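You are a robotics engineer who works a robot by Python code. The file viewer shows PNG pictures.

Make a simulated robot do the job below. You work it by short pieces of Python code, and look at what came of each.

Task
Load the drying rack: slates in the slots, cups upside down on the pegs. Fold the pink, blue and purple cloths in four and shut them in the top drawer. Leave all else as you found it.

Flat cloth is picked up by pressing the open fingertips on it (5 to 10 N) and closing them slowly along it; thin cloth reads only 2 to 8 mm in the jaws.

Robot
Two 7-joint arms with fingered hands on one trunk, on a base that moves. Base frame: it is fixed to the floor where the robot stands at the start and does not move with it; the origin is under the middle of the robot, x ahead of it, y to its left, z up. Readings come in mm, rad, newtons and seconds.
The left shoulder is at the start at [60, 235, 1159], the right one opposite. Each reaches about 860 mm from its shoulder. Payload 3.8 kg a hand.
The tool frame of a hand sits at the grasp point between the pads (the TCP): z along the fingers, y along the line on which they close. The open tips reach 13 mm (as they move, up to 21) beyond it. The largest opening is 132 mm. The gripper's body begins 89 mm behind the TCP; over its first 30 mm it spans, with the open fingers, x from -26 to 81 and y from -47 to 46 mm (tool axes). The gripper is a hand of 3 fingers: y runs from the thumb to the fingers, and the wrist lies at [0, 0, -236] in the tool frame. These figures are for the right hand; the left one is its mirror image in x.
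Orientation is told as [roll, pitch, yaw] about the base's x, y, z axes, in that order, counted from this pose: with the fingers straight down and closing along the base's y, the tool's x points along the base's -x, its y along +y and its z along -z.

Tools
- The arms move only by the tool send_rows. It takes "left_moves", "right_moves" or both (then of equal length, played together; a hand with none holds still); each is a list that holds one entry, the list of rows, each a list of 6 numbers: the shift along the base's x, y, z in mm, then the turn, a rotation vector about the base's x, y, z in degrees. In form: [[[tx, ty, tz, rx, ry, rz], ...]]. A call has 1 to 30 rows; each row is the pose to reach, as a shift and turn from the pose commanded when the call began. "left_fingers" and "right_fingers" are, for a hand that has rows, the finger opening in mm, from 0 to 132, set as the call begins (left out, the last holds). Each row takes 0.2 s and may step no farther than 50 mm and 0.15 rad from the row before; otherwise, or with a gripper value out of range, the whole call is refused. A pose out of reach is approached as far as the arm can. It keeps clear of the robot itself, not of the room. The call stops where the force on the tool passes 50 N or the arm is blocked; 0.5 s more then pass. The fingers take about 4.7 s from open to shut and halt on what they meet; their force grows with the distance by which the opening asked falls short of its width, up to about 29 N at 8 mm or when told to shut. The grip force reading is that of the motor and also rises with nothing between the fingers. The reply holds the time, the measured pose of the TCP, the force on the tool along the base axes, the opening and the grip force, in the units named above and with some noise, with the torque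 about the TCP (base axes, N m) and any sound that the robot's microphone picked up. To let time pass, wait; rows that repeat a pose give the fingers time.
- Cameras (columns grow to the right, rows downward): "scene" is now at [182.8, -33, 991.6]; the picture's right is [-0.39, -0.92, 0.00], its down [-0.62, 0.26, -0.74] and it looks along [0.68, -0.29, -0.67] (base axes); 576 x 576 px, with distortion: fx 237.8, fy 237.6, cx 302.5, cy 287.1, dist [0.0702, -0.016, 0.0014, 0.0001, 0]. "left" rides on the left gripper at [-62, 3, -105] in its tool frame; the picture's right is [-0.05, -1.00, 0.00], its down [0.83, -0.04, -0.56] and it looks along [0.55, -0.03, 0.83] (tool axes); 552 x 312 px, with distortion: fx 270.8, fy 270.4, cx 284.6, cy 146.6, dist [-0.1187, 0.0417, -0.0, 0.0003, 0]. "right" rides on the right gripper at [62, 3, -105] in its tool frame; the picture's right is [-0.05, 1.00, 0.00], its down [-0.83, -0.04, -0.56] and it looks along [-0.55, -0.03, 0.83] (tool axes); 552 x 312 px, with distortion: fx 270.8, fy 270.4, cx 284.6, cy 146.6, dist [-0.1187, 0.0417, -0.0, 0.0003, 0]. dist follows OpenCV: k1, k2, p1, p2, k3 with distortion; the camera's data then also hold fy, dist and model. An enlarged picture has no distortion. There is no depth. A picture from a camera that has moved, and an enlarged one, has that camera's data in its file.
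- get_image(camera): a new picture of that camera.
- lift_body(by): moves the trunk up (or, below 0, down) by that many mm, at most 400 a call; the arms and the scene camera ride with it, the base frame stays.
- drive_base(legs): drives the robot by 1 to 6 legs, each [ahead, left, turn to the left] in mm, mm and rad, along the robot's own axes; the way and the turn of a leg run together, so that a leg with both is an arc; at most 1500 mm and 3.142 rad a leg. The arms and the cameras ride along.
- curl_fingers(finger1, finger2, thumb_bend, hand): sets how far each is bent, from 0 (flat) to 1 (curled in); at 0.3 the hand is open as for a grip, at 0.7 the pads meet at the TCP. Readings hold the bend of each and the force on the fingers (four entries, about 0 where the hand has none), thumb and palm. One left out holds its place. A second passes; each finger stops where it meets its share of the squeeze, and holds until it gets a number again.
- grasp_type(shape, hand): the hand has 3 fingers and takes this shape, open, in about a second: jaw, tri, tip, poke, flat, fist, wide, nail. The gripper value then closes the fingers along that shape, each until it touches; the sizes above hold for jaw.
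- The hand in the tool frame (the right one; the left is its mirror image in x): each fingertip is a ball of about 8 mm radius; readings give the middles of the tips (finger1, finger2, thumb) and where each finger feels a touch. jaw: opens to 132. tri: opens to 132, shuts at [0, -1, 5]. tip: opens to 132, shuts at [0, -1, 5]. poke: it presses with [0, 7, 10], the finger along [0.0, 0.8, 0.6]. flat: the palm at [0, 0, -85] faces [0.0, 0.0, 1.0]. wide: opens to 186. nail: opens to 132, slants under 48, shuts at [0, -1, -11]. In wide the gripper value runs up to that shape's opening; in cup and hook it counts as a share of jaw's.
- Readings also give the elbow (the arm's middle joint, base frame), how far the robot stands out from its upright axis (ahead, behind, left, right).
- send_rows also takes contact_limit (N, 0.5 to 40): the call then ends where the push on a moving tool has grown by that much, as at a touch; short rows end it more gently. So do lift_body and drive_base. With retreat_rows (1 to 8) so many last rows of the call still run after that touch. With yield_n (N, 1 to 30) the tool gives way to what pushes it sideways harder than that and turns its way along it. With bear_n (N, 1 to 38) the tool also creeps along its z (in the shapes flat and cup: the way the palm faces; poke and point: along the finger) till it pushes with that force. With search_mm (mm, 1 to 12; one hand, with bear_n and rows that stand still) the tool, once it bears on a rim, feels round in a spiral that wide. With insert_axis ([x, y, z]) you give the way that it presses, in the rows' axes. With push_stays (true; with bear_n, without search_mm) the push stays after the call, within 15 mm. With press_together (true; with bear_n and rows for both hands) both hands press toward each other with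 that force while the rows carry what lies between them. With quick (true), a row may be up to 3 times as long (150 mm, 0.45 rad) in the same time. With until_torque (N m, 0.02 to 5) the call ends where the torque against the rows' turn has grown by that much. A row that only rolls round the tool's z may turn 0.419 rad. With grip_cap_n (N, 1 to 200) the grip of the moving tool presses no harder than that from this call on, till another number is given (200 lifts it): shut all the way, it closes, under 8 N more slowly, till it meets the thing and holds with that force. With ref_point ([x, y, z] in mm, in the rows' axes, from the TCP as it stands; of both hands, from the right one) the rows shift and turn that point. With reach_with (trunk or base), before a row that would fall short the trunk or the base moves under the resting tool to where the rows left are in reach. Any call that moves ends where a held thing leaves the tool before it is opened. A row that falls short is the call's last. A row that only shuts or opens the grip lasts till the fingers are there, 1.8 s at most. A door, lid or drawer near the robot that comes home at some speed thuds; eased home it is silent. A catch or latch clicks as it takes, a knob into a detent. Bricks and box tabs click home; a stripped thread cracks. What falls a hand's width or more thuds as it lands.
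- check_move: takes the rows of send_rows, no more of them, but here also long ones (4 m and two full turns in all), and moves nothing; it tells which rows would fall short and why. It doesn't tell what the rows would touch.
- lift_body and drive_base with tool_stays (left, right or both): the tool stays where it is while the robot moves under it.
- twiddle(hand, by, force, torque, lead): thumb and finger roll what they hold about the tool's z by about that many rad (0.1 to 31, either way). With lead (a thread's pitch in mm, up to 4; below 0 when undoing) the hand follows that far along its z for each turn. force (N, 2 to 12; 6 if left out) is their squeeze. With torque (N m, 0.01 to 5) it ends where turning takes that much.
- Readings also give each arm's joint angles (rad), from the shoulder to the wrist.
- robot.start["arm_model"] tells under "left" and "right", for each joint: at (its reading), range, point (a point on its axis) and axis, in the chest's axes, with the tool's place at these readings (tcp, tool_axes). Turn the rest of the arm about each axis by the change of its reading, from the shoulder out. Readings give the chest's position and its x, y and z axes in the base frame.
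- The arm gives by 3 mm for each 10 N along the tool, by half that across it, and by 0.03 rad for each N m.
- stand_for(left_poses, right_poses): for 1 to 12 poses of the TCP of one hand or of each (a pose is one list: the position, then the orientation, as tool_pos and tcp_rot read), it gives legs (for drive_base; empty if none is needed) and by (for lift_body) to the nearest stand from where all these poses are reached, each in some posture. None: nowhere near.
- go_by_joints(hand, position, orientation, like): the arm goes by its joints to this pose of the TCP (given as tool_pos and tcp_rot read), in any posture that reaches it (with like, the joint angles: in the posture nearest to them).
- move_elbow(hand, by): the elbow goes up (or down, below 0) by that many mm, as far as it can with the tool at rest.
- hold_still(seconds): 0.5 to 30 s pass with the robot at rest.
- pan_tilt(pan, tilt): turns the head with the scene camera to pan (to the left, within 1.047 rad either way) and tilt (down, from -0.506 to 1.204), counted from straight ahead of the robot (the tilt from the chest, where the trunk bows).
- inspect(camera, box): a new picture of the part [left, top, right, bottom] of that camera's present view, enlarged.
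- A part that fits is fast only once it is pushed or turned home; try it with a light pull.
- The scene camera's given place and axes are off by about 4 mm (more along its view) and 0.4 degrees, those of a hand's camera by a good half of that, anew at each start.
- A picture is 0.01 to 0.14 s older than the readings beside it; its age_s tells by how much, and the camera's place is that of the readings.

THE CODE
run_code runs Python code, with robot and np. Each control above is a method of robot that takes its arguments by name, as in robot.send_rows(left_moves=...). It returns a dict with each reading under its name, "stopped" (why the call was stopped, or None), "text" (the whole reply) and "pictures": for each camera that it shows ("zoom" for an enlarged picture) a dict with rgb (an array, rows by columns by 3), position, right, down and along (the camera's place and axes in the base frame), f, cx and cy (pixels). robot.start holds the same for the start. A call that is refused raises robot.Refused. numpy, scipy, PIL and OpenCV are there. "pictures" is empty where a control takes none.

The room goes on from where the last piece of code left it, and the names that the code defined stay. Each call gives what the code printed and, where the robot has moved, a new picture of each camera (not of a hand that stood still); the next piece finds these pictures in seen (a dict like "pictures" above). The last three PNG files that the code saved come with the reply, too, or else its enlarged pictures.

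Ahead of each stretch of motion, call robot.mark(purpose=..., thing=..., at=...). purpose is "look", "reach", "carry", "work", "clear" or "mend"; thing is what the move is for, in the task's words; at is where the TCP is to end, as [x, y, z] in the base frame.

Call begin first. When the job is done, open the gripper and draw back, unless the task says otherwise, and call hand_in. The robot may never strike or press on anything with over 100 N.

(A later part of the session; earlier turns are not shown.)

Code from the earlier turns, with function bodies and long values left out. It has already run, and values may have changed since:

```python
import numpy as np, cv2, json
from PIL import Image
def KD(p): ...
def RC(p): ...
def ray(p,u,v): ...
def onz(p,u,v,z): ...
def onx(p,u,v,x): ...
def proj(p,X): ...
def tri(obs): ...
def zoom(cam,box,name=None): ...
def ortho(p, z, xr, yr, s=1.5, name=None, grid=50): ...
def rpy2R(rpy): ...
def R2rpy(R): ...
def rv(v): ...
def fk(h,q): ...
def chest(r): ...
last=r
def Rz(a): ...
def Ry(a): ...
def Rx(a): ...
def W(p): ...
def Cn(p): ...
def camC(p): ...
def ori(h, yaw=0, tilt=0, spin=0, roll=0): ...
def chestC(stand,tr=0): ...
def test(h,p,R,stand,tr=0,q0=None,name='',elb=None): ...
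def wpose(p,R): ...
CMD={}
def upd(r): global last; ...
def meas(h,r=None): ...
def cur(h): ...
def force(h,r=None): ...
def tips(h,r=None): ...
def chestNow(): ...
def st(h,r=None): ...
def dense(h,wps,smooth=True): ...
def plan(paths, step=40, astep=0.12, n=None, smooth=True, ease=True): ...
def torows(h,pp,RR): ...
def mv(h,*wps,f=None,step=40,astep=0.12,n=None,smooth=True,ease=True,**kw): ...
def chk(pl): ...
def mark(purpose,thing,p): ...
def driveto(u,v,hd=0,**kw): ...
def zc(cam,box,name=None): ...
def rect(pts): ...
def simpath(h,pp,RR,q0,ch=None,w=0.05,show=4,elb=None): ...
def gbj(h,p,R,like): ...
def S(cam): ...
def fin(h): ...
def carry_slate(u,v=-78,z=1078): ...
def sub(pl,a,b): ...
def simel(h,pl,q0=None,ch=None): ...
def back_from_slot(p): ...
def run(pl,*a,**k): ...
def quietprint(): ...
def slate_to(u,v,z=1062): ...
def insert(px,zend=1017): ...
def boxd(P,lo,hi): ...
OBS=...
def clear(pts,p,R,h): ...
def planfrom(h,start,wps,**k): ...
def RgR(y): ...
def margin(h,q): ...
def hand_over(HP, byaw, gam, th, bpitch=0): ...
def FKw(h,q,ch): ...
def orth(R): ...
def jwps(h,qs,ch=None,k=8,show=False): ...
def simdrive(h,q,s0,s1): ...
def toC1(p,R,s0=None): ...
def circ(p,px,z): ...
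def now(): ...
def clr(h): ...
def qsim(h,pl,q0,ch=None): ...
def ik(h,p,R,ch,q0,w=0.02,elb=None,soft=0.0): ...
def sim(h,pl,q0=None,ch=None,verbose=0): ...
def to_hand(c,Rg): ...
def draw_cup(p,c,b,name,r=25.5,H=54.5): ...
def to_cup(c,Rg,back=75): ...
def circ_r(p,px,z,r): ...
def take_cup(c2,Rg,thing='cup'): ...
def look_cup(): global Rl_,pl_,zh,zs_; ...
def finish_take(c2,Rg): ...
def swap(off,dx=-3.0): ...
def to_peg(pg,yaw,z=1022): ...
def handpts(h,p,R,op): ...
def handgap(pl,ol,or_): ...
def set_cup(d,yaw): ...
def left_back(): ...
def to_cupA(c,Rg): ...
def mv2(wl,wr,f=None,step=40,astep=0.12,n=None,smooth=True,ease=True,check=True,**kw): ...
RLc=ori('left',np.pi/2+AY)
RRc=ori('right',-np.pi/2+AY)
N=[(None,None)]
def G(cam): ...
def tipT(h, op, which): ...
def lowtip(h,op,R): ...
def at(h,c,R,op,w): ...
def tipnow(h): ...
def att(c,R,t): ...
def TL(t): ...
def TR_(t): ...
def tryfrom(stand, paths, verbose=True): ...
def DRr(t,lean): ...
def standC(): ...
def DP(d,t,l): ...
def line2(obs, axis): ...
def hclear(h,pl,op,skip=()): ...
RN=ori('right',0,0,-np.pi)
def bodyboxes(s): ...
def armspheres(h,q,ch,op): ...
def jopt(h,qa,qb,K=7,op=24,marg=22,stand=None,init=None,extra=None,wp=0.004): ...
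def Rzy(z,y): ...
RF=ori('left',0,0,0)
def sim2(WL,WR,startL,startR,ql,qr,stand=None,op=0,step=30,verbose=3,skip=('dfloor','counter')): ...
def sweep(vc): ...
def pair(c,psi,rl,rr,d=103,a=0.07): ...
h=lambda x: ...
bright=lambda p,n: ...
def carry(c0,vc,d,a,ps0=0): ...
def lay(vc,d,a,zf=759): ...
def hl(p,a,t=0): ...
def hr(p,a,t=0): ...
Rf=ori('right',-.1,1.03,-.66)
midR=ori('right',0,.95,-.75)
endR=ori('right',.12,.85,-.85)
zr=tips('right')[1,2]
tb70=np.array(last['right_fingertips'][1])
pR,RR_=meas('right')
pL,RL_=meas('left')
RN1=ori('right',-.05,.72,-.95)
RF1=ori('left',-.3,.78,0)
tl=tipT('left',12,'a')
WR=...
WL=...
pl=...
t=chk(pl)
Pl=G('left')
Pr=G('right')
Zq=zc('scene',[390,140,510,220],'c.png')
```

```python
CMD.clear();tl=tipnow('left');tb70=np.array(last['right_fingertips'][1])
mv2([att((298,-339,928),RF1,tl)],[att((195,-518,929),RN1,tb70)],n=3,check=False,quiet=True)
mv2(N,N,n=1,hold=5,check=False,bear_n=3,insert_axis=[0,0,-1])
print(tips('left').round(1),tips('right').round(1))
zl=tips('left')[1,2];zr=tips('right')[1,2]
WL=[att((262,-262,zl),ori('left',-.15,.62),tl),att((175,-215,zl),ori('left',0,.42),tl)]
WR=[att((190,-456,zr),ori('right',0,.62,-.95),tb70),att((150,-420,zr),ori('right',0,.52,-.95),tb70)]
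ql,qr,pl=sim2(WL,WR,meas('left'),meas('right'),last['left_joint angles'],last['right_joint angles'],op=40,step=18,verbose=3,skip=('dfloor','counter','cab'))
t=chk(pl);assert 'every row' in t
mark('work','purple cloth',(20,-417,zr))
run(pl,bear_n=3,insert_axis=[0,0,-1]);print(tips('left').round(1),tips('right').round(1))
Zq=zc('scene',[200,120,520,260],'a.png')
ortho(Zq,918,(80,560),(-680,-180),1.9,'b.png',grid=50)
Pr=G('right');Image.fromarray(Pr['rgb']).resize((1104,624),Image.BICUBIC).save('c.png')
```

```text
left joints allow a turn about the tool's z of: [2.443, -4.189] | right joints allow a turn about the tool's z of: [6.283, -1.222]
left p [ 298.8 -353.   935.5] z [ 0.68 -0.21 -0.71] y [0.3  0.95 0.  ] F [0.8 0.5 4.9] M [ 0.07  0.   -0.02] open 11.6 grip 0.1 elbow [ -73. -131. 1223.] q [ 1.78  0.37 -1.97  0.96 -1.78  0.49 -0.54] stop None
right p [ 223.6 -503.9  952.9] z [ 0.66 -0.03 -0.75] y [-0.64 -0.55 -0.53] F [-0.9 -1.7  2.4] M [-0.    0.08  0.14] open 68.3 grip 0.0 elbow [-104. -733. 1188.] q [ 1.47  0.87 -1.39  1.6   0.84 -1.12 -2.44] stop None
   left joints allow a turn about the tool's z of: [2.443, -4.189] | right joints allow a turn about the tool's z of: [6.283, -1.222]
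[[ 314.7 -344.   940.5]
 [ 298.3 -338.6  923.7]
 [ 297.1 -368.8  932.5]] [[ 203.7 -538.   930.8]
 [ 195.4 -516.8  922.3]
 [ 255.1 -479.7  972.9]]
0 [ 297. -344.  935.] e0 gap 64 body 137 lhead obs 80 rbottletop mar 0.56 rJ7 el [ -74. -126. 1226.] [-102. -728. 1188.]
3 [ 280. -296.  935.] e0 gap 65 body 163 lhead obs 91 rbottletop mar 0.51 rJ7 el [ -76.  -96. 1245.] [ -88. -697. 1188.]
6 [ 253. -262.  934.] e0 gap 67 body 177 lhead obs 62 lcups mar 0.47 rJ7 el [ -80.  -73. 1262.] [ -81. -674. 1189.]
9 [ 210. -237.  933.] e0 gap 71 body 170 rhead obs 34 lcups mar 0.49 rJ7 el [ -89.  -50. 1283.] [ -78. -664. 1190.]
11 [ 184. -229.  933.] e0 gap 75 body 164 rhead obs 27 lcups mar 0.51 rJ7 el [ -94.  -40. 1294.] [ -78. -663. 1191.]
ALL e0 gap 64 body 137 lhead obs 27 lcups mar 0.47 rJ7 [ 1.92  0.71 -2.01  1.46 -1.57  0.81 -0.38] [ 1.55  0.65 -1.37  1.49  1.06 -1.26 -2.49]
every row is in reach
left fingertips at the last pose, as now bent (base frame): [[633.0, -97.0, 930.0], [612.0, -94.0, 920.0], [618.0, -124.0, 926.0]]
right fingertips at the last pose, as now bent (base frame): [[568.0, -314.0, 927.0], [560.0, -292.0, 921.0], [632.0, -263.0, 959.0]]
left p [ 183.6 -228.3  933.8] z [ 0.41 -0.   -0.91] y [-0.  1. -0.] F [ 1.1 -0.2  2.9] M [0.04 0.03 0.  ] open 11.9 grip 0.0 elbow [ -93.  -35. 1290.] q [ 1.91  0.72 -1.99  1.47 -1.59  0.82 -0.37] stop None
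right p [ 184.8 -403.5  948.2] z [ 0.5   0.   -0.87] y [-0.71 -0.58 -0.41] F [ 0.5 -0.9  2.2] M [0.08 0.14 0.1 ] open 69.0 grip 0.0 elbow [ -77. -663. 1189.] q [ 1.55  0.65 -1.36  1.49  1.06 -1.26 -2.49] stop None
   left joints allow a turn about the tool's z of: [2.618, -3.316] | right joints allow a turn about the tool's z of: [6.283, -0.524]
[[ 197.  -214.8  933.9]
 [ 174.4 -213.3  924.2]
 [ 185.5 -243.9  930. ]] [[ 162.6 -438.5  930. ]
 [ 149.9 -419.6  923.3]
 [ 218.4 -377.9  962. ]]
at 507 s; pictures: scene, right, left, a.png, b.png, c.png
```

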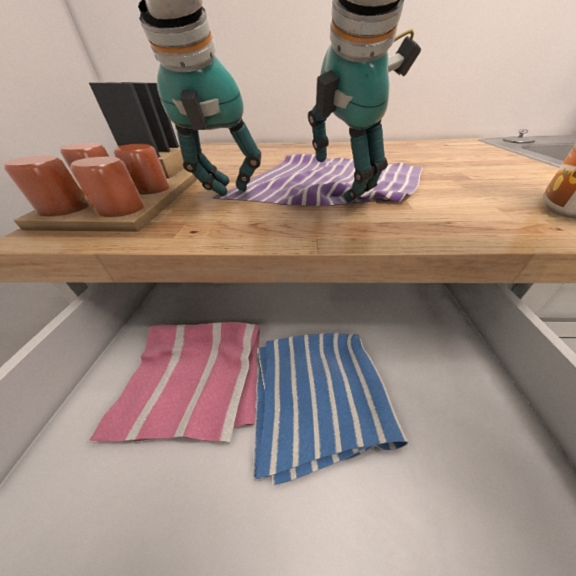

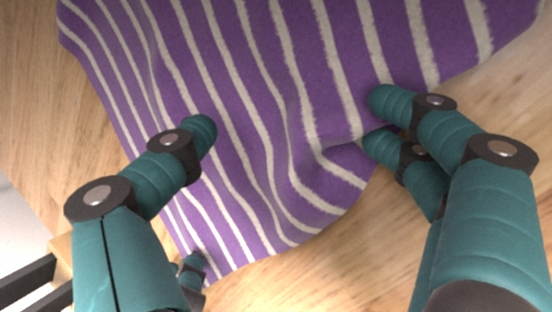

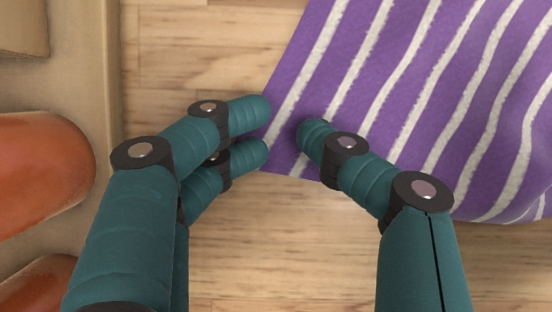

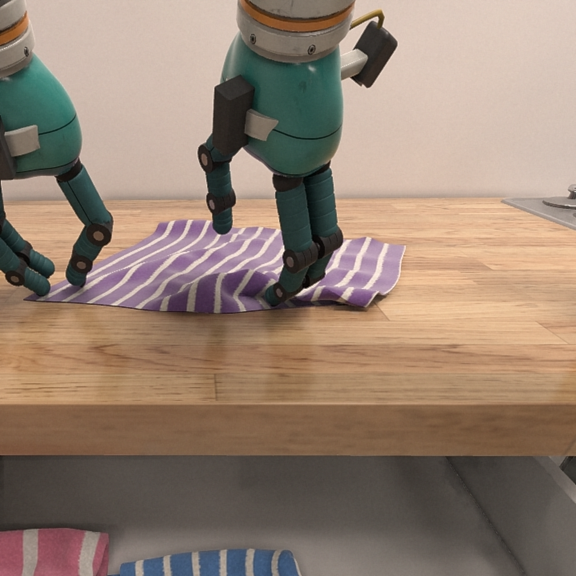

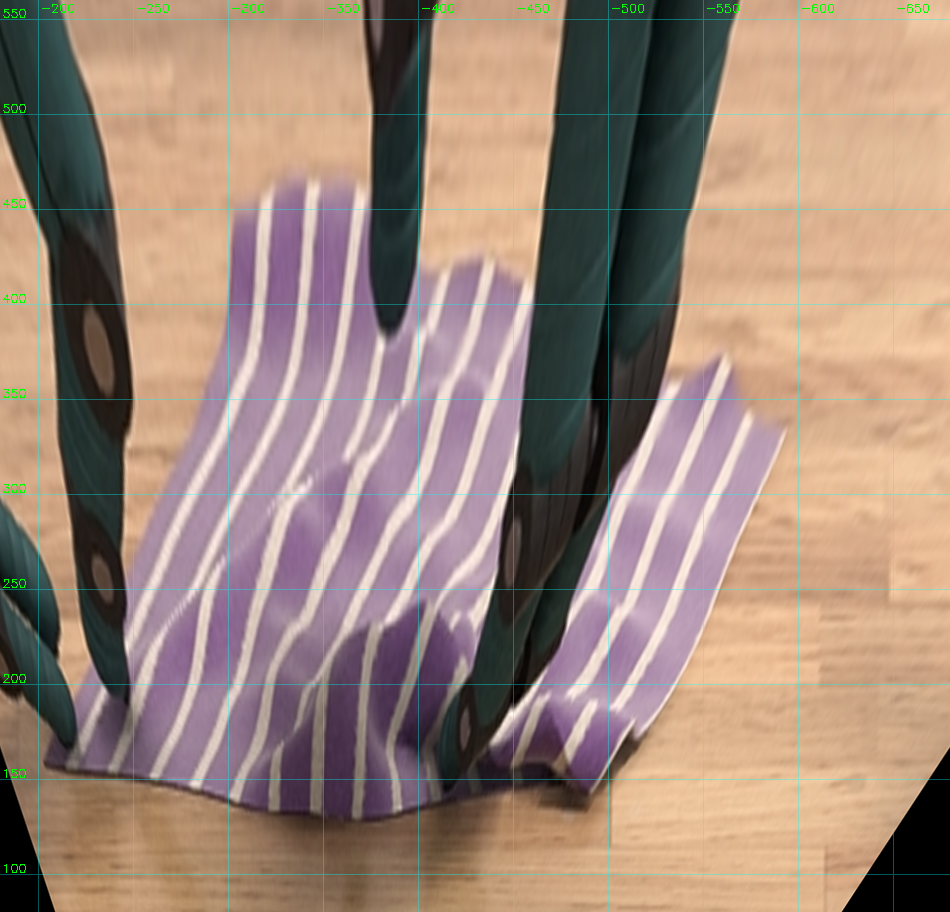

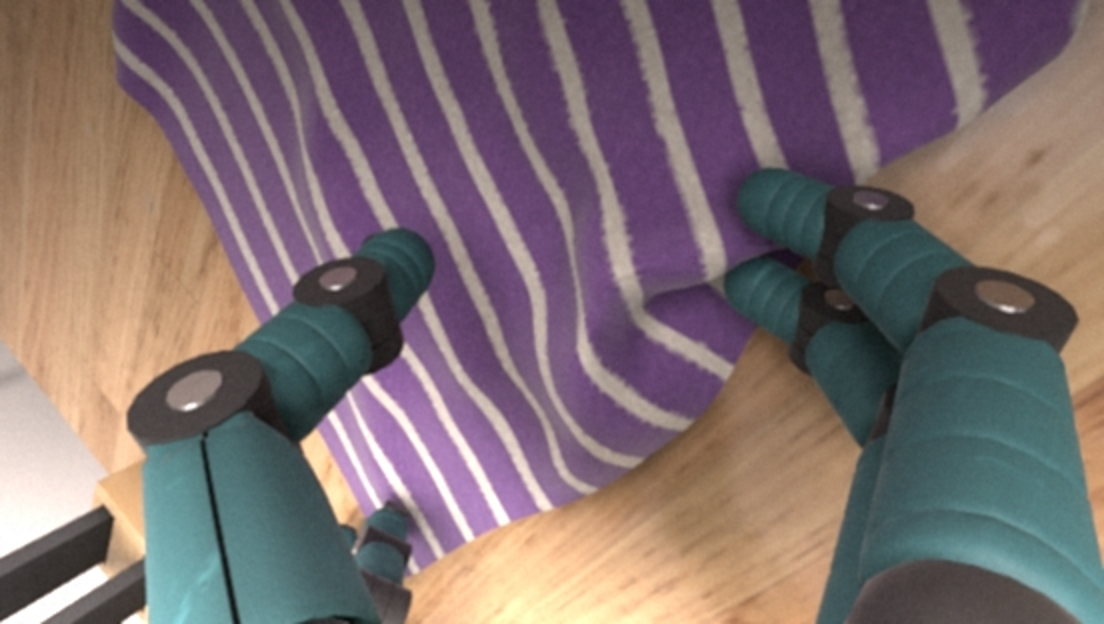

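```python
tb70=np.array(last['right_fingertips'][1]);tl=tipnow('left')
Rr=ori('right',0,.55,-.7,-.3);print([(Rr@tipT('right',70,w)).round(1) for w in 'abt'],(Rr@np.array([-12,53,-20])).round(1))
WL=[att((172,-215,zl),ori('left',0,.42),tl),att((110,-232,zl),ori('left',0,.36),tl),att((24,-252,zl),ori('left',0,.3),tl)]
WR=[att((140,-422,zr),Rr,tb70),att((85,-440,zr),Rr,tb70),att((20,-460,zr),Rr,tb70)]
ql,qr,pl=sim2(WL,WR,meas('left'),meas('right'),last['left_joint angles'],last['right_joint angles'],op=40,step=16,verbose=3,skip=('dfloor','counter','cab'))
t=chk(pl)
```

```text
[array([-13.4, -42.8,  -1. ]), array([-29. , -30.9, -14.7]), array([26.3, 35.5,  1. ])] [-47.4 -33.    4.4]
0 [ 184. -228.  934.] e0 gap 67 body 161 rhead obs 26 lcups mar 0.48 rJ7 el [ -93.  -36. 1291.] [ -75. -654. 1191.]
3 [ 182. -229.  933.] e0 gap 24 body 138 rhead obs 27 lcups mar 0.33 rJ7 el [ -93.  -36. 1291.] [ -69. -609. 1199.]
6 [ 160. -236.  933.] e0 gap 17 body 128 rhead obs 34 lcups mar 0.36 rJ7 el [ -96.  -35. 1298.] [ -69. -610. 1205.]
9 [ 111. -249.  933.] e0 gap 18 body 112 rhead obs 47 lcups mar 0.46 rJ6 el [-102.  -32. 1314.] [ -71. -633. 1209.]
12 [  69. -259.  932.] e0 gap 18 body 93 rhead obs 57 lcups mar 0.41 rJ6 el [-106.  -33. 1324.] [ -74. -647. 1211.]
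15 [  34. -267.  932.] e0 gap 16 body 74 rhead obs 70 lcups mar 0.37 rJ6 el [-108.  -34. 1332.] [ -76. -656. 1212.]
ALL e0 gap 14 body 74 rhead obs 26 lcups mar 0.29 rJ7 [ 2.04  0.76 -2.    1.96 -1.68  0.9   0.05] [ 1.64  0.65 -1.55  1.98  1.   -1.64 -2.37]
every row is in reach
left fingertips at the last pose, as now bent (base frame): [[480.0, -114.0, 929.0], [457.0, -109.0, 922.0], [464.0, -140.0, 926.0]]
right fingertips at the last pose, as now bent (base frame): [[438.0, -328.0, 932.0], [425.0, -314.0, 918.0], [489.0, -256.0, 933.0]]
at 507 s; pictures: scene
```

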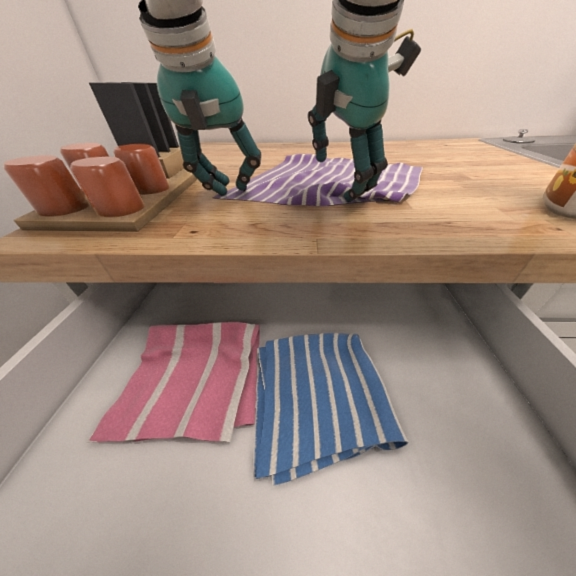

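```python
Rr=ori('right',-.15,.72,-.42);Rr2=ori('right',-.1,.62,-.35);print([(Rr@tipT('right',70,w)).round(1) for w in 'abt'])
WR=[att((142,-422,zr),Rr,tb70),att((85,-440,zr),Rr,tb70),att((20,-460,zr),Rr2,tb70)]
ql,qr,pl=sim2(WL,WR,meas('left'),meas('right'),last['left_joint angles'],last['right_joint angles'],op=40,step=16,verbose=3,skip=('dfloor','counter','cab'))
t=chk(pl);assert 'every row' in t
run(pl,bear_n=3,insert_axis=[0,0,-1]);print(tips('left').round(1),tips('right').round(1))
Zq=zc('scene',[170,120,520,290],'a.png')
ortho(Zq,918,(-20,420),(-660,-180),1.9,'b.png',grid=50)
Pr=G('right');Image.fromarray(Pr['rgb']).resize((1104,624),Image.BICUBIC).save('c.png')
```

```text
[array([ -8.5, -43.4,  -7.8]), array([-23.3, -31.2, -22.2]), array([21.9, 37.3,  8.8])]
0 [ 184. -228.  934.] e0 gap 67 body 160 rhead obs 26 lcups mar 0.50 rJ7 el [ -93.  -36. 1291.] [ -76. -659. 1190.]
3 [ 182. -230.  933.] e0 gap 34 body 133 rhead obs 28 lcups mar 0.44 rJ7 el [ -93.  -36. 1291.] [ -73. -643. 1199.]
6 [ 151. -239.  933.] e0 gap 32 body 115 rhead obs 37 lcups mar 0.50 rJ7 el [ -97.  -34. 1301.] [ -76. -658. 1203.]
9 [ 101. -252.  933.] e0 gap 31 body 87 rhead obs 50 lcups mar 0.55 rJ6 el [-103.  -32. 1316.] [ -81. -677. 1208.]
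12 [  57. -262.  932.] e0 gap 29 body 67 rhead obs 60 lcups mar 0.43 rJ4 el [-107.  -33. 1327.] [ -86. -693. 1213.]
14 [  34. -267.  932.] e0 gap 29 body 56 rhead obs 70 lcups mar 0.38 rJ4 el [-108.  -34. 1332.] [ -89. -699. 1215.]
ALL e0 gap 29 body 56 rhead obs 26 lcups mar 0.38 rJ4 [ 2.04  0.76 -2.    1.96 -1.68  0.9   0.05] [ 1.6   0.79 -1.54  2.14  0.88 -1.48 -2.46]
every row is in reach
left fingertips at the last pose, as now bent (base frame): [[480.0, -114.0, 929.0], [457.0, -109.0, 922.0], [464.0, -140.0, 926.0]]
right fingertips at the last pose, as now bent (base frame): [[440.0, -326.0, 931.0], [424.0, -314.0, 918.0], [476.0, -247.0, 942.0]]
left p [  34.3 -268.   931.7] z [ 0.29  0.   -0.96] y [0. 1. 0.] F [0.9 0.4 2.7] M [-0.01  0.03 -0.01] open 11.6 grip 0.1 elbow [-107.  -33. 1326.] q [ 2.02  0.76 -1.97  1.95 -1.68  0.93  0.04] stop None
right p [  42.5 -424.8  941.4] z [ 0.58 -0.06 -0.81] y [-0.37 -0.91 -0.2 ] F [ 1.6 -0.4  3.6] M [-0.1   0.09  0.13] open 69.0 grip 0.0 elbow [ -88. -696. 1216.] q [ 1.61  0.78 -1.55  2.14  0.87 -1.49 -2.45] stop None
   left joints allow a turn about the tool's z of: [2.967, -2.967] | right joints allow a turn about the tool's z of: [6.109, -1.396]
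[[  47.7 -254.6  930.3]
 [  25.  -253.3  923.1]
 [  35.6 -283.5  927.5]] [[  37.7 -469.4  935.7]
 [  20.  -460.2  922.9]
 [  61.8 -385.   946.2]]
at 510 s; pictures: scene, right, left, a.png, b.png, c.png
```

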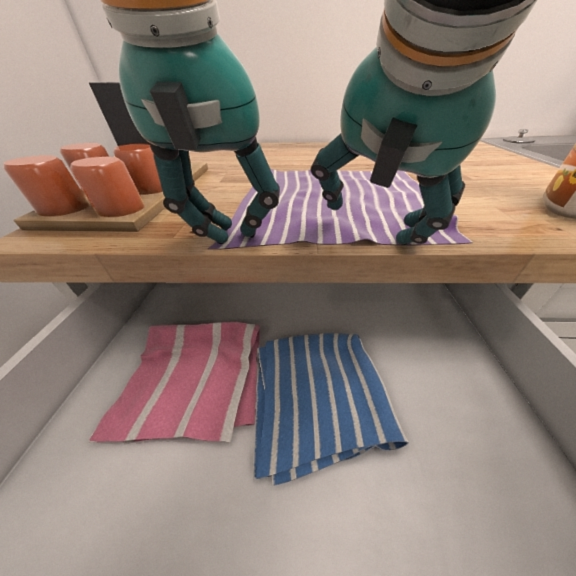

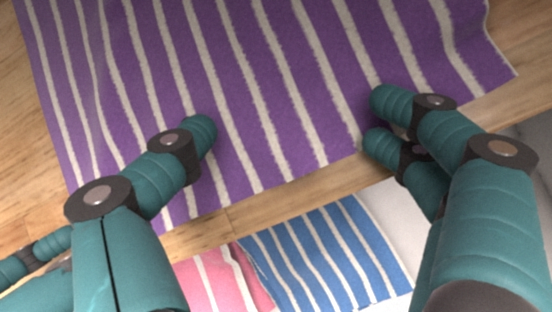

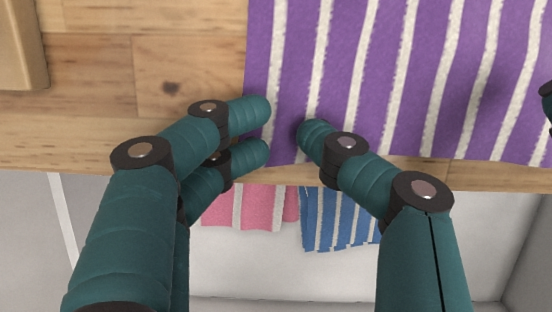

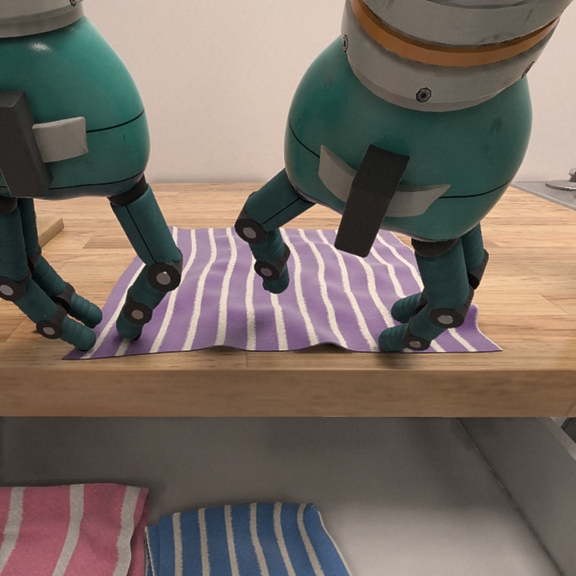

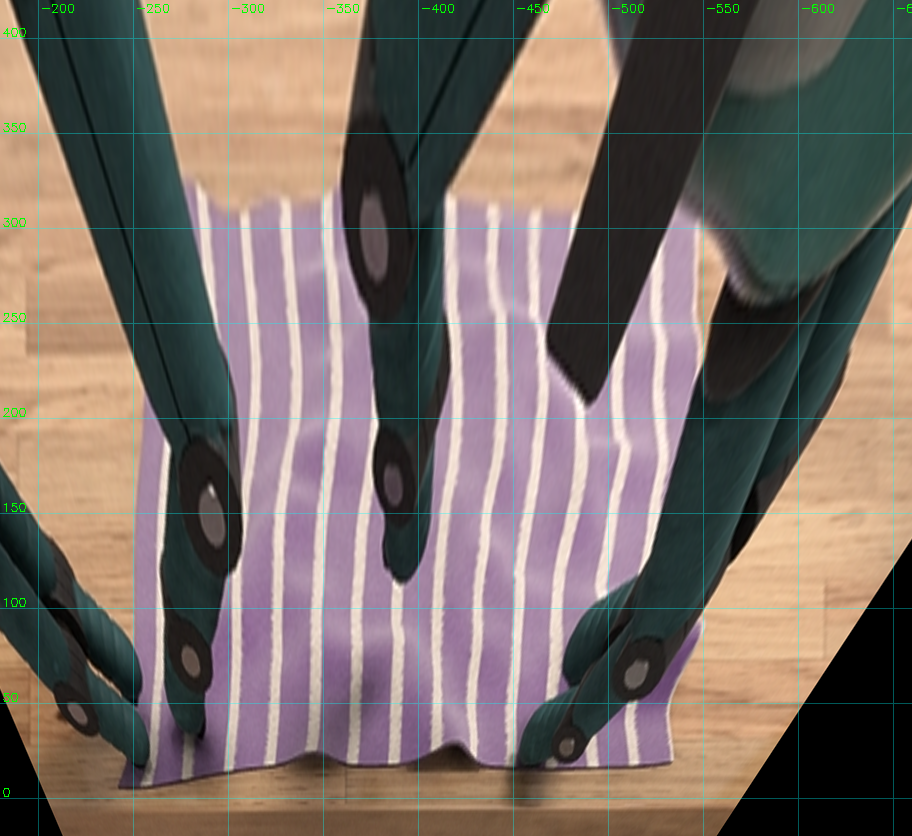

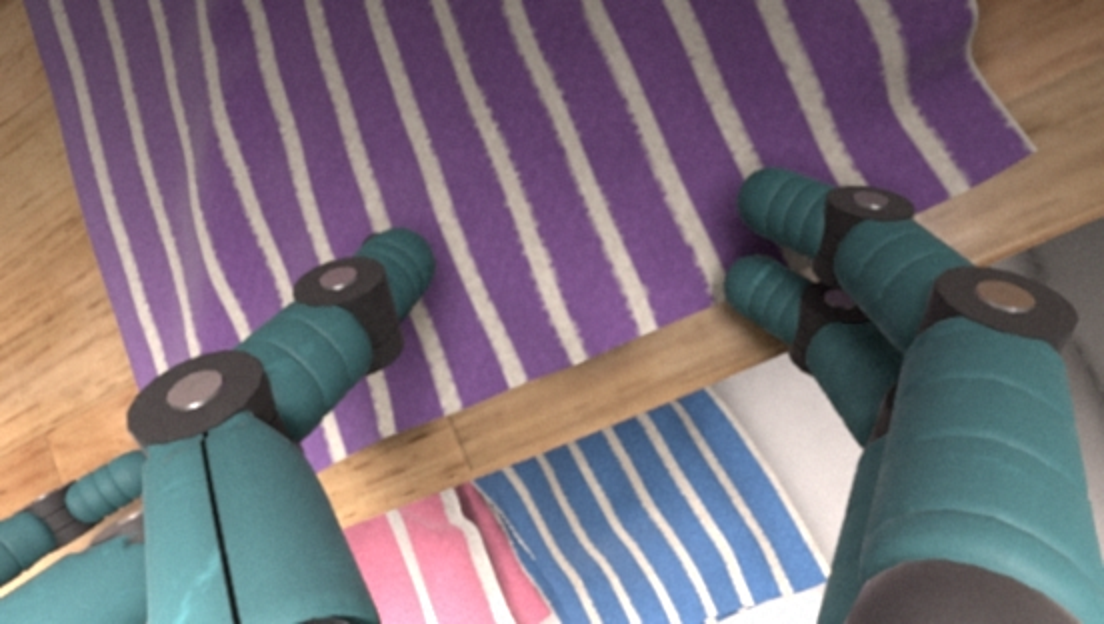

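```python
CMD.clear();pL,RL_=meas('left');pR,RR_=meas('right')
WL=[(pL+[0,0,24],RL_),(np.array([100,-268,985.]),ori('left',0,.14,.8)),(np.array([162,-274,985.]),RLc)]
WR=[(pR+[0,0,24],RR_),(np.array([105,-480,992.]),ori('right',-.05,.3,-1.0)),(np.array([162,-516,985.]),RRc)]
ql,qr,pl=sim2(WL,WR,meas('left'),meas('right'),last['left_joint angles'],last['right_joint angles'],op=50,step=35,verbose=4,skip=('dfloor','counter','cab'))
t=chk(pl);assert 'every row' in t
mark('reach','purple cloth',(162,-516,930))
run(sub(pl,0,2),quiet=True);run(sub(pl,2,99),{'left':40,'right':40})
Pl=G('left');Pr=G('right')
ortho(Pl,917,(-20,340),(-480,-200),2.5,'b.png',grid=20);ortho(Pr,917,(-20,340),(-590,-310),2.5,'c.png',grid=20)
Zq=zc('scene',[170,120,520,290],'a.png')
```

```text
0 [  34. -268.  951.] e0 gap 19 body 55 rhead obs 68 lcups mar 0.36 rJ4 el [-112.  -28. 1337.] [ -89. -699. 1228.]
4 [  61. -268.  979.] e0 gap 55 body 118 rhead obs 75 lcups mar 0.52 rJ4 el [-112.  -32. 1339.] [-100. -723. 1237.]
8 [ 105. -268.  985.] e0 gap 116 body 182 lhead obs 83 lcups mar 0.54 rJ7 el [-100.  -49. 1322.] [-106. -736. 1231.]
12 [ 140. -271.  985.] e0 gap 130 body 183 lhead obs 68 rbottletop mar 0.49 rJ6 el [ -87.  -83. 1300.] [ -94. -711. 1224.]
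15 [ 162. -274.  985.] e0 gap 146 body 165 lhead obs 54 rbottletop mar 0.43 rJ6 el [ -81. -110. 1280.] [ -84. -686. 1217.]
ALL e0 gap 19 body 55 rhead obs 54 rbottletop mar 0.36 rJ4 [ 1.92  0.49 -1.88  0.93 -0.99  1.32  0.7 ] [ 1.6   0.75 -1.28  1.11  1.63 -1.58 -2.46]
every row is in reach
left fingertips at the last pose, as now bent (base frame): [[578.0, -137.0, 980.0], [575.0, -160.0, 980.0], [605.0, -152.0, 981.0]]
right fingertips at the last pose, as now bent (base frame): [[512.0, -397.0, 978.0], [515.0, -373.0, 978.0], [600.0, -396.0, 978.0]]
   left joints allow a turn about the tool's z of: [2.967, -2.967] | right joints allow a turn about the tool's z of: [5.934, -1.222]
left p [ 161.6 -274.2  986.1] z [ 0.02 -0.01 -1.  ] y [-1.   -0.03 -0.02] F [-0.3 -0.1  0. ] M [ 0.05 -0.06  0.01] open 38.6 grip 0.0 elbow [ -81. -103. 1283.] q [ 1.92  0.51 -1.87  0.97 -1.01  1.29  0.73] stop None
right p [ 161.6 -516.6  984.8] z [ 0.    0.01 -1.  ] y [-1.   -0.02 -0.  ] F [ 0.1 -0.3  0.3] M [0.04 0.03 0.  ] open 39.3 grip 0.0 elbow [ -85. -690. 1215.] q [ 1.59  0.76 -1.27  1.13  1.62 -1.57 -2.45] stop None
   left joints allow a turn about the tool's z of: [3.665, -2.443] | right joints allow a turn about the tool's z of: [5.411, -0.524]
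at 515 s; pictures: scene, right, left, b.png, c.png, a.png
```

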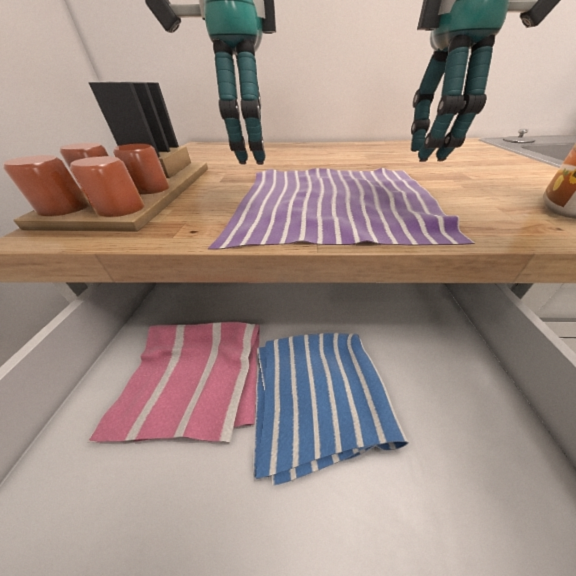

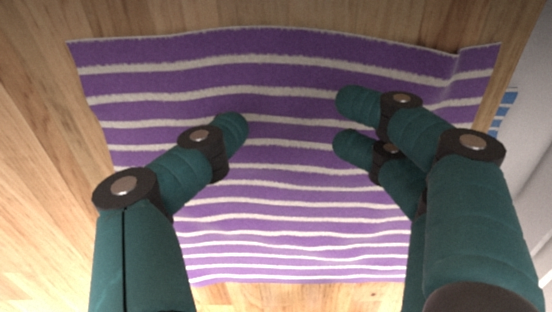

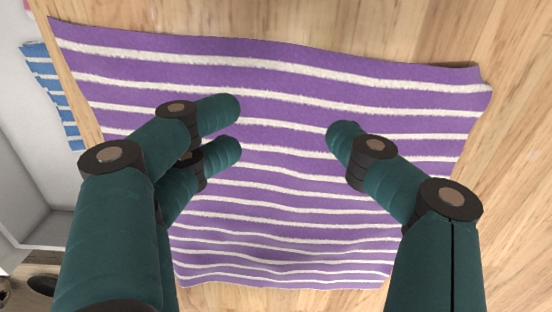

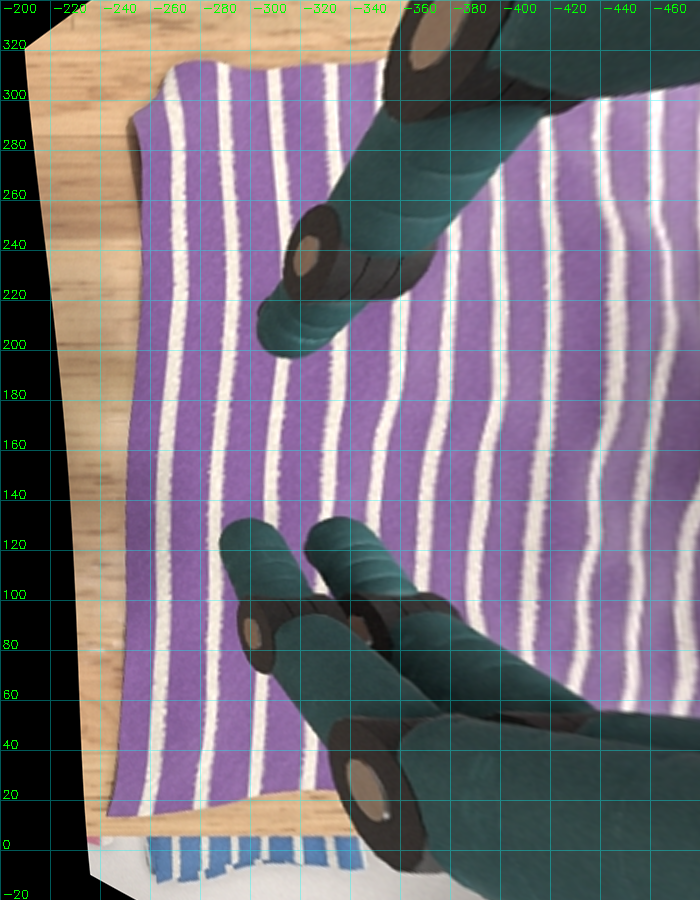

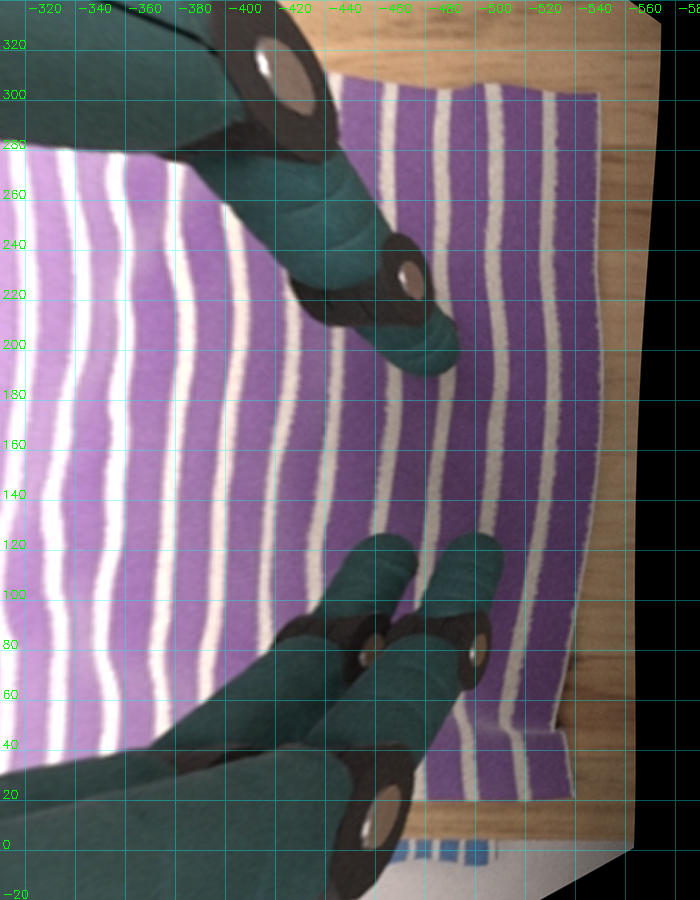

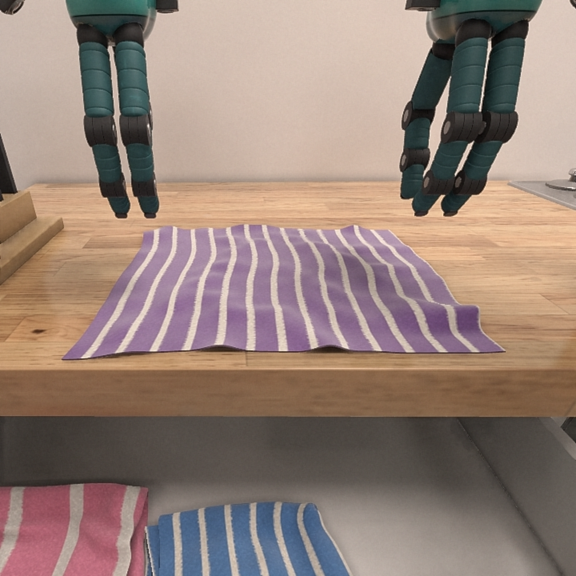

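```python
import inspect as _i
print(RLc,RRc,RF,RN,OBS)
p=G('scene');bright(p,'s.png')
ortho(p,917,(-50,400),(-760,-130),1.5,'o.png')
st('left');st('right');print(standC())
```

```text
[[ 0.02 -1.    0.  ]
 [-1.   -0.02  0.  ]
 [ 0.    0.   -1.  ]] [[ 0.02 -1.    0.  ]
 [-1.   -0.02  0.  ]
 [ 0.    0.   -1.  ]] [[-1.  0.  0.]
 [ 0.  1.  0.]
 [ 0.  0. -1.]] [[-1.  0.  0.]
 [ 0.  1.  0.]
 [ 0.  0. -1.]] {'bottle': ([77, -742, 915], [170, -680, 1060]), 'bottletop': ([90, -740, 1060], [185, -690, 1188]), 'counter': ([2, -2000, 870], [630, 0, 917]), 'wall': ([-2000, 184, 0], [700, 400, 3000]), 'back': ([625, -2000, 0], [700, 400, 3000]), 'slates': ([218, -100, 915], [312, -38, 1045]), 'cab': ([27, -2000, 0], [630, -625, 880]), 'cups': ([60, -135, 915], [195, -12, 982]), 'dfront': ([-284, -642, 735], [-264, -34, 868]), 'dbar': ([-316, -438, 790], [-304, -236, 803]), 'dright': ([-260, -618, 750], [30, -604, 845]), 'dleft': ([-260, -72, 750], [30, -58, 845]), 'dfloor': ([-260, -618, 740], [30, -58, 758]), 'dsub': ([-264, -618, 750], [-253, -58, 842])}
left p [ 161.6 -274.2  986.1] z [ 0.02 -0.01 -1.  ] y [-1.   -0.03 -0.02] F [-0.3 -0.1  0. ] M [ 0.05 -0.06  0.01] open 38.6 grip 0.0 elbow [ -81. -103. 1283.] q [ 1.92  0.51 -1.87  0.97 -1.01  1.29  0.73] stop None
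right p [ 161.6 -516.6  984.8] z [ 0.    0.01 -1.  ] y [-1.   -0.02 -0.  ] F [ 0.1 -0.3  0.3] M [0.04 0.03 0.  ] open 39.3 grip 0.0 elbow [ -85. -690. 1215.] q [ 1.59  0.76 -1.27  1.13  1.62 -1.57 -2.45] stop None
[-417.86 -349.01    0.01]
at 515 s; pictures: s.png, o.png
```

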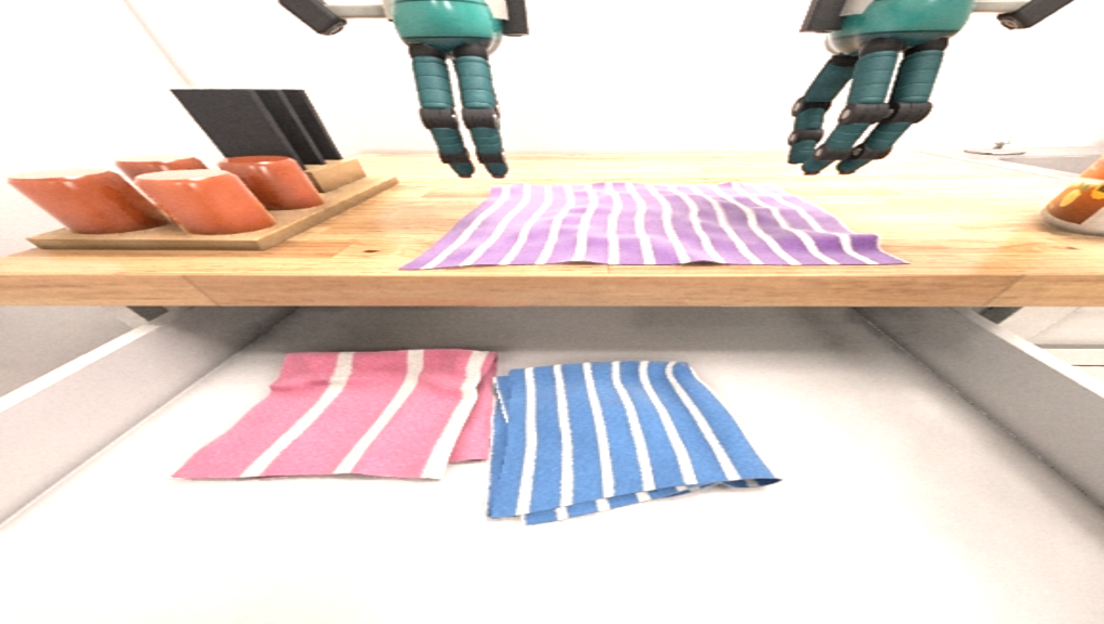

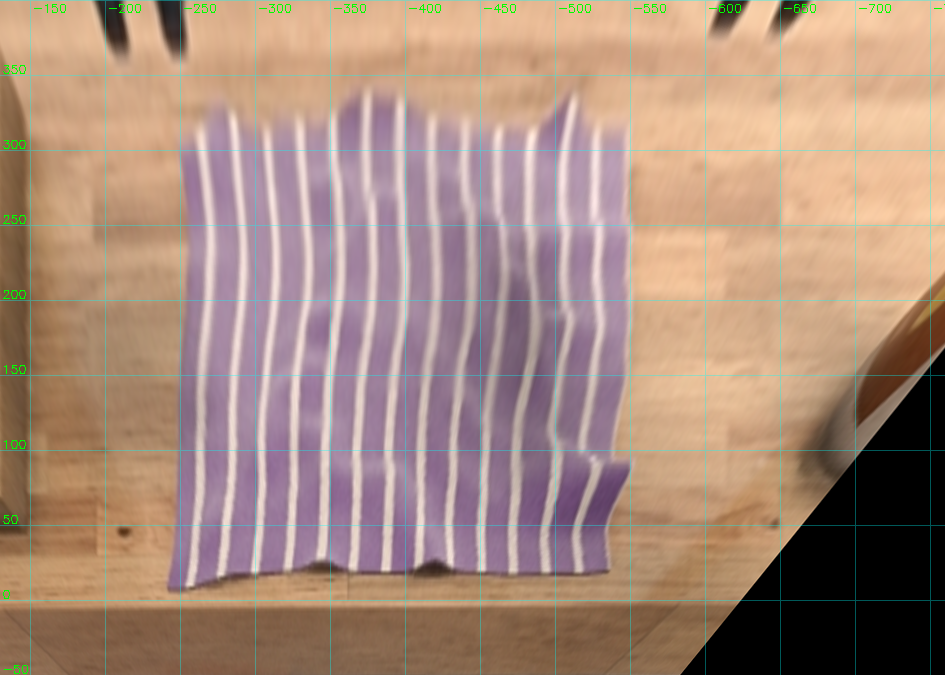

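```python
mark('reach','purple cloth',(164,-275,930))
mv2([((164,-275,933),RLc)],[((159,-523,933),RRc)],check=False,step=25)
mv2(N,N,n=1,hold=5,check=False,bear_n=7)
mark('work','purple cloth',(164,-275,928))
mv2(N,N,n=1,hold=9,f=0,check=False,bear_n=7,grip_cap_n=20)
fin('left');fin('right')
```

```text
left p [ 164.  -274.6  933.3] z [ 0.01 -0.01 -1.  ] y [-1.   -0.02 -0.01] F [-0.2 -0.   0.1] M [ 0.04 -0.05  0.01] open 38.6 grip 0.1 elbow [ -75. -108. 1252.] q [ 1.84  0.47 -1.88  0.94 -1.04  1.22  0.72] stop None
right p [ 160.1 -523.1  933. ] z [ 0.01  0.01 -1.  ] y [-1.   -0.02 -0.01] F [ 0.3 -0.5  0.1] M [0.07 0.04 0.  ] open 39.3 grip 0.2 elbow [ -87. -695. 1192.] q [ 1.52  0.75 -1.31  1.14  1.59 -1.48 -2.46] stop None
   left joints allow a turn about the tool's z of: [3.665, -2.443] | right joints allow a turn about the tool's z of: [5.411, -0.524]
left p [ 163.5 -274.9  927.4] z [ 0.01 -0.01 -1.  ] y [-1.   -0.03 -0.01] F [-0.3  0.7  8.8] M [0.07 0.22 0.  ] open 39.9 grip 0.0 elbow [ -74. -111. 1246.] q [ 1.82  0.46 -1.88  0.92 -1.04  1.23  0.71] stop None
right p [ 159.8 -522.9  927.4] z [ 0.01  0.01 -1.  ] y [-1.   -0.02 -0.01] F [ 0.  -1.6  9.4] M [ 0.    0.06 -0.01] open 40.3 grip 0.1 elbow [ -86. -694. 1188.] q [ 1.51  0.74 -1.31  1.13  1.58 -1.47 -2.46] stop None
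   left joints allow a turn about the tool's z of: [3.665, -2.443] | right joints allow a turn about the tool's z of: [5.411, -0.524]
left p [ 163.7 -275.7  927.7] z [ 0.02 -0.01 -1.  ] y [-1.   -0.02 -0.02] F [ 0.  -0.8  7.7] M [ 0.03 -0.07  0.  ] open 0.0 grip 19.9 elbow [ -75. -109. 1248.] q [ 1.83  0.46 -1.88  0.94 -1.05  1.21  0.72] stop None
right p [ 159.9 -522.5  927.7] z [ 0.01  0.01 -1.  ] y [-1.   -0.02 -0.01] F [ 0.  -0.8  5.8] M [-0.01 -0.08 -0.02] open 0.0 grip 19.8 elbow [ -87. -695. 1188.] q [ 1.51  0.74 -1.31  1.14  1.58 -1.47 -2.45] stop None
   left joints allow a turn about the tool's z of: [3.665, -2.443] | right joints allow a turn about the tool's z of: [5.411, -0.524]
[0.0, 0.0, 0.0, 0.0, 0.0, 0.1] [[-11.6, 8.3, 4.1], [11.9, 2.0, 4.0], [0.7, -3.1, 3.5]] None
[0.1, 0.0, 0.0, 0.0, 0.0, 0.0] [[11.3, 3.1, 3.7], [-10.9, 2.3, 5.0], [0.5, -6.2, 2.7]] None
at 522 s; pictures: scene, right, left
```

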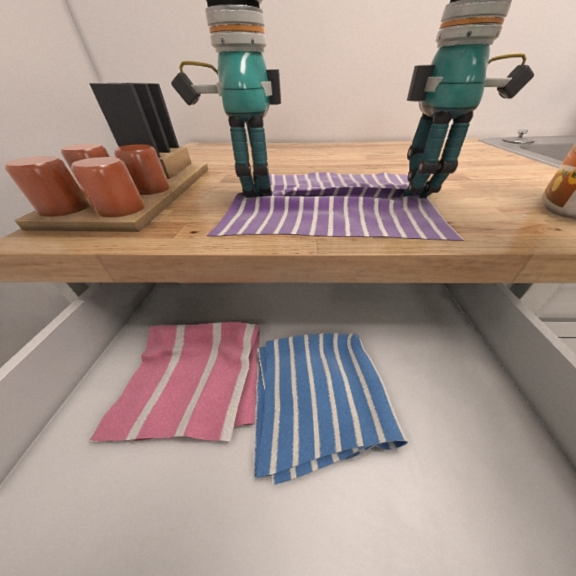

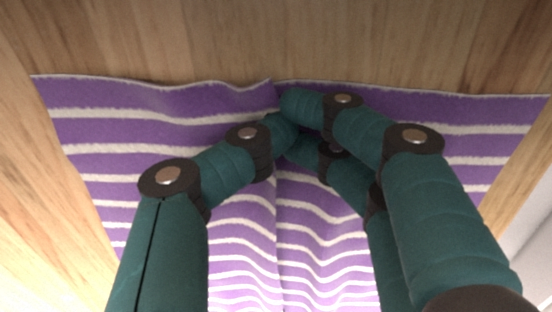

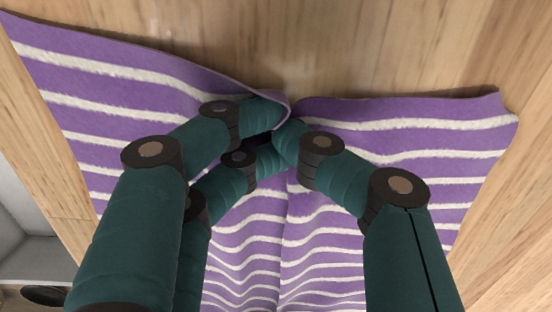

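```python
mark('work','purple cloth',(175,-276,1075))
mv2([((164,-276,990),RLc),((172,-276,1075),TL(.06))],[((161,-522,990),RRc),((170,-521,1075),TR_(.06))],check=False,step=30)
bright(G('scene'),'s.png')
```

```text
left p [ 171.1 -275.4 1072.3] z [ 0.06  0.   -1.  ] y [-1.    0.   -0.06] F [-0.1 -0.3 -0.2] M [ 0.03 -0.03  0.01] open 0.0 grip 19.1 elbow [ -92. -112. 1318.] q [ 2.03  0.52 -1.81  0.88 -1.01  1.44  0.67] stop None
right p [ 168.8 -521.2 1072.8] z [ 0.05 -0.   -1.  ] y [-1.   -0.   -0.05] F [-0.1 -0.3 -0.6] M [ 0.08  0.   -0.01] open 0.0 grip 19.8 elbow [ -89. -684. 1261.] q [ 1.73  0.78 -1.24  1.09  1.65 -1.69 -2.46] stop None
   left joints allow a turn about the tool's z of: [3.665, -2.443] | right joints allow a turn about the tool's z of: [5.411, -0.524]
at 524 s; pictures: scene, right, left, s.png
```

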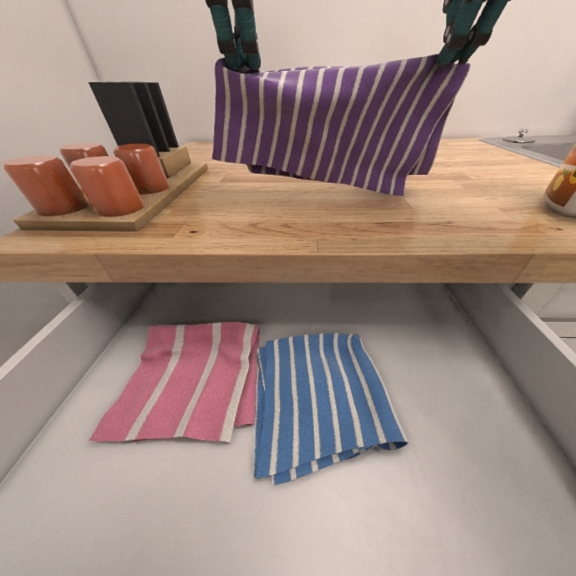

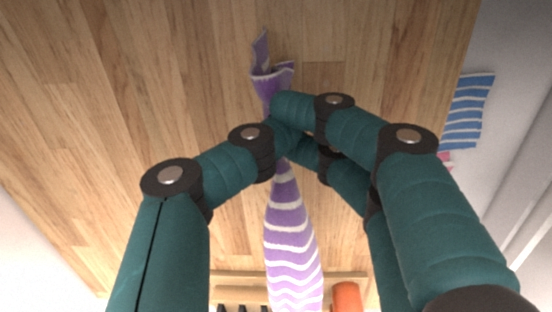

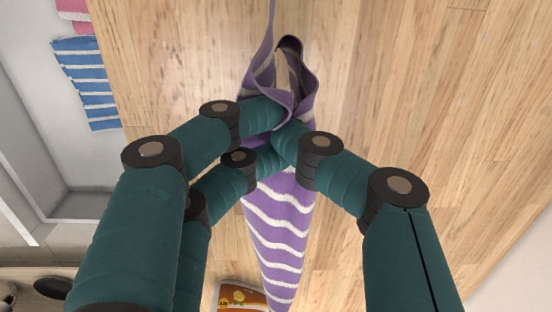

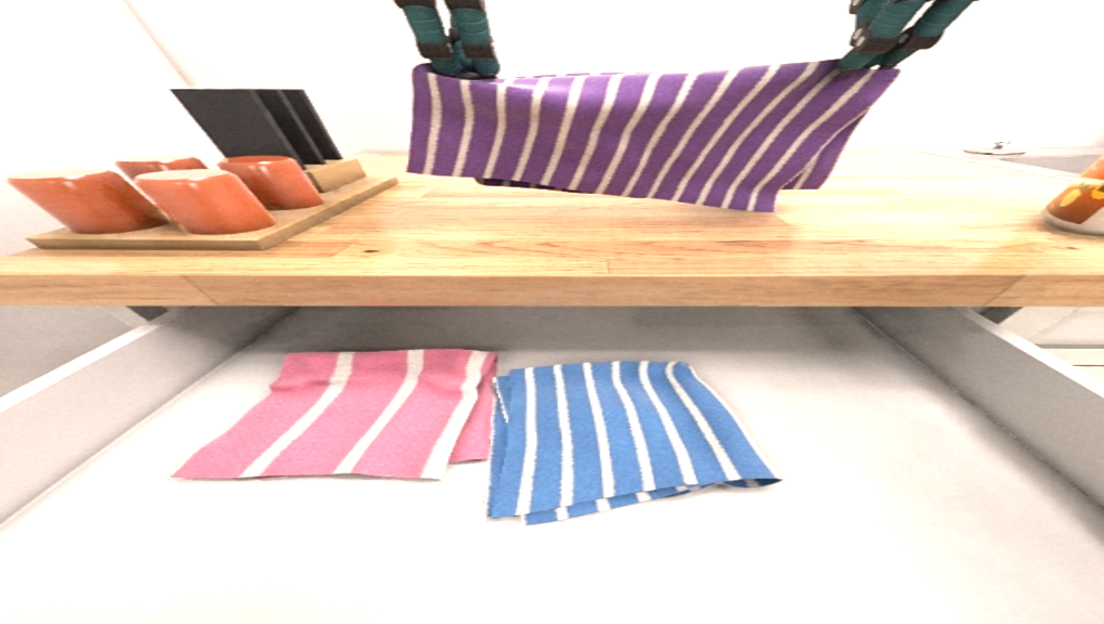

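```python
z=zc('scene',[190,30,490,230],'z.png')
p=G('scene')
def front(p,u,vr,zr,s=2.5,name=None):
    vs=np.arange(vr[1],vr[0],-1/s);zs=np.arange(zr[1],zr[0],-1/s)
    V,Z=np.meshgrid(vs,zs);P=np.stack([np.full_like(V,u),V,Z],-1).reshape(-1,3)
    K,D=KD(p);c=(P-np.array(p['position']))@RC(p)
    x=c[:,0]/c[:,2];y=c[:,1]/c[:,2];r2=x*x+y*y;k=1+D[0]*r2+D[1]*r2*r2
    xd=x*k+2*D[2]*x*y+D[3]*(r2+2*x*x);yd=y*k+D[2]*(r2+2*y*y)+2*D[3]*x*y
    im=cv2.remap(p['rgb'],(K[0,0]*xd+K[0,2]).reshape(V.shape).astype(np.float32),(K[1,1]*yd+K[1,2]).reshape(V.shape).astype(np.float32),cv2.INTER_CUBIC).copy()
    ov=im.copy()
    for g in range(int(np.ceil(zr[0]/25))*25,int(zr[1])+1,25):
        r=int((zr[1]-g)*s);cv2.line(ov,(0,r),(im.shape[1],r),(0,255,255),1)
    for g in range(int(np.ceil(vr[0]/50))*50,int(vr[1])+1,50):
        c_=int((vr[1]-g)*s);cv2.line(ov,(c_,0),(c_,im.shape[0]),(0,255,255),1)
    im=cv2.addWeighted(ov,.3,im,.7,0)
    for g in range(int(np.ceil(zr[0]/25))*25,int(zr[1])+1,25): cv2.putText(im,str(g),(2,int((zr[1]-g)*s)-2),0,.4,(0,255,0),1)
    for g in range(int(np.ceil(vr[0]/50))*50,int(vr[1])+1,50): cv2.putText(im,str(g),(int((vr[1]-g)*s)+2,12),0,.4,(0,255,0),1)
    Image.fromarray(im).save(name)
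front(p,168,(-600,-200),(880,1110),2.5,'f.png')
bright(G('left'),'l.png')
```

```text
at 526 s; pictures: z.png, f.png, l.png
```

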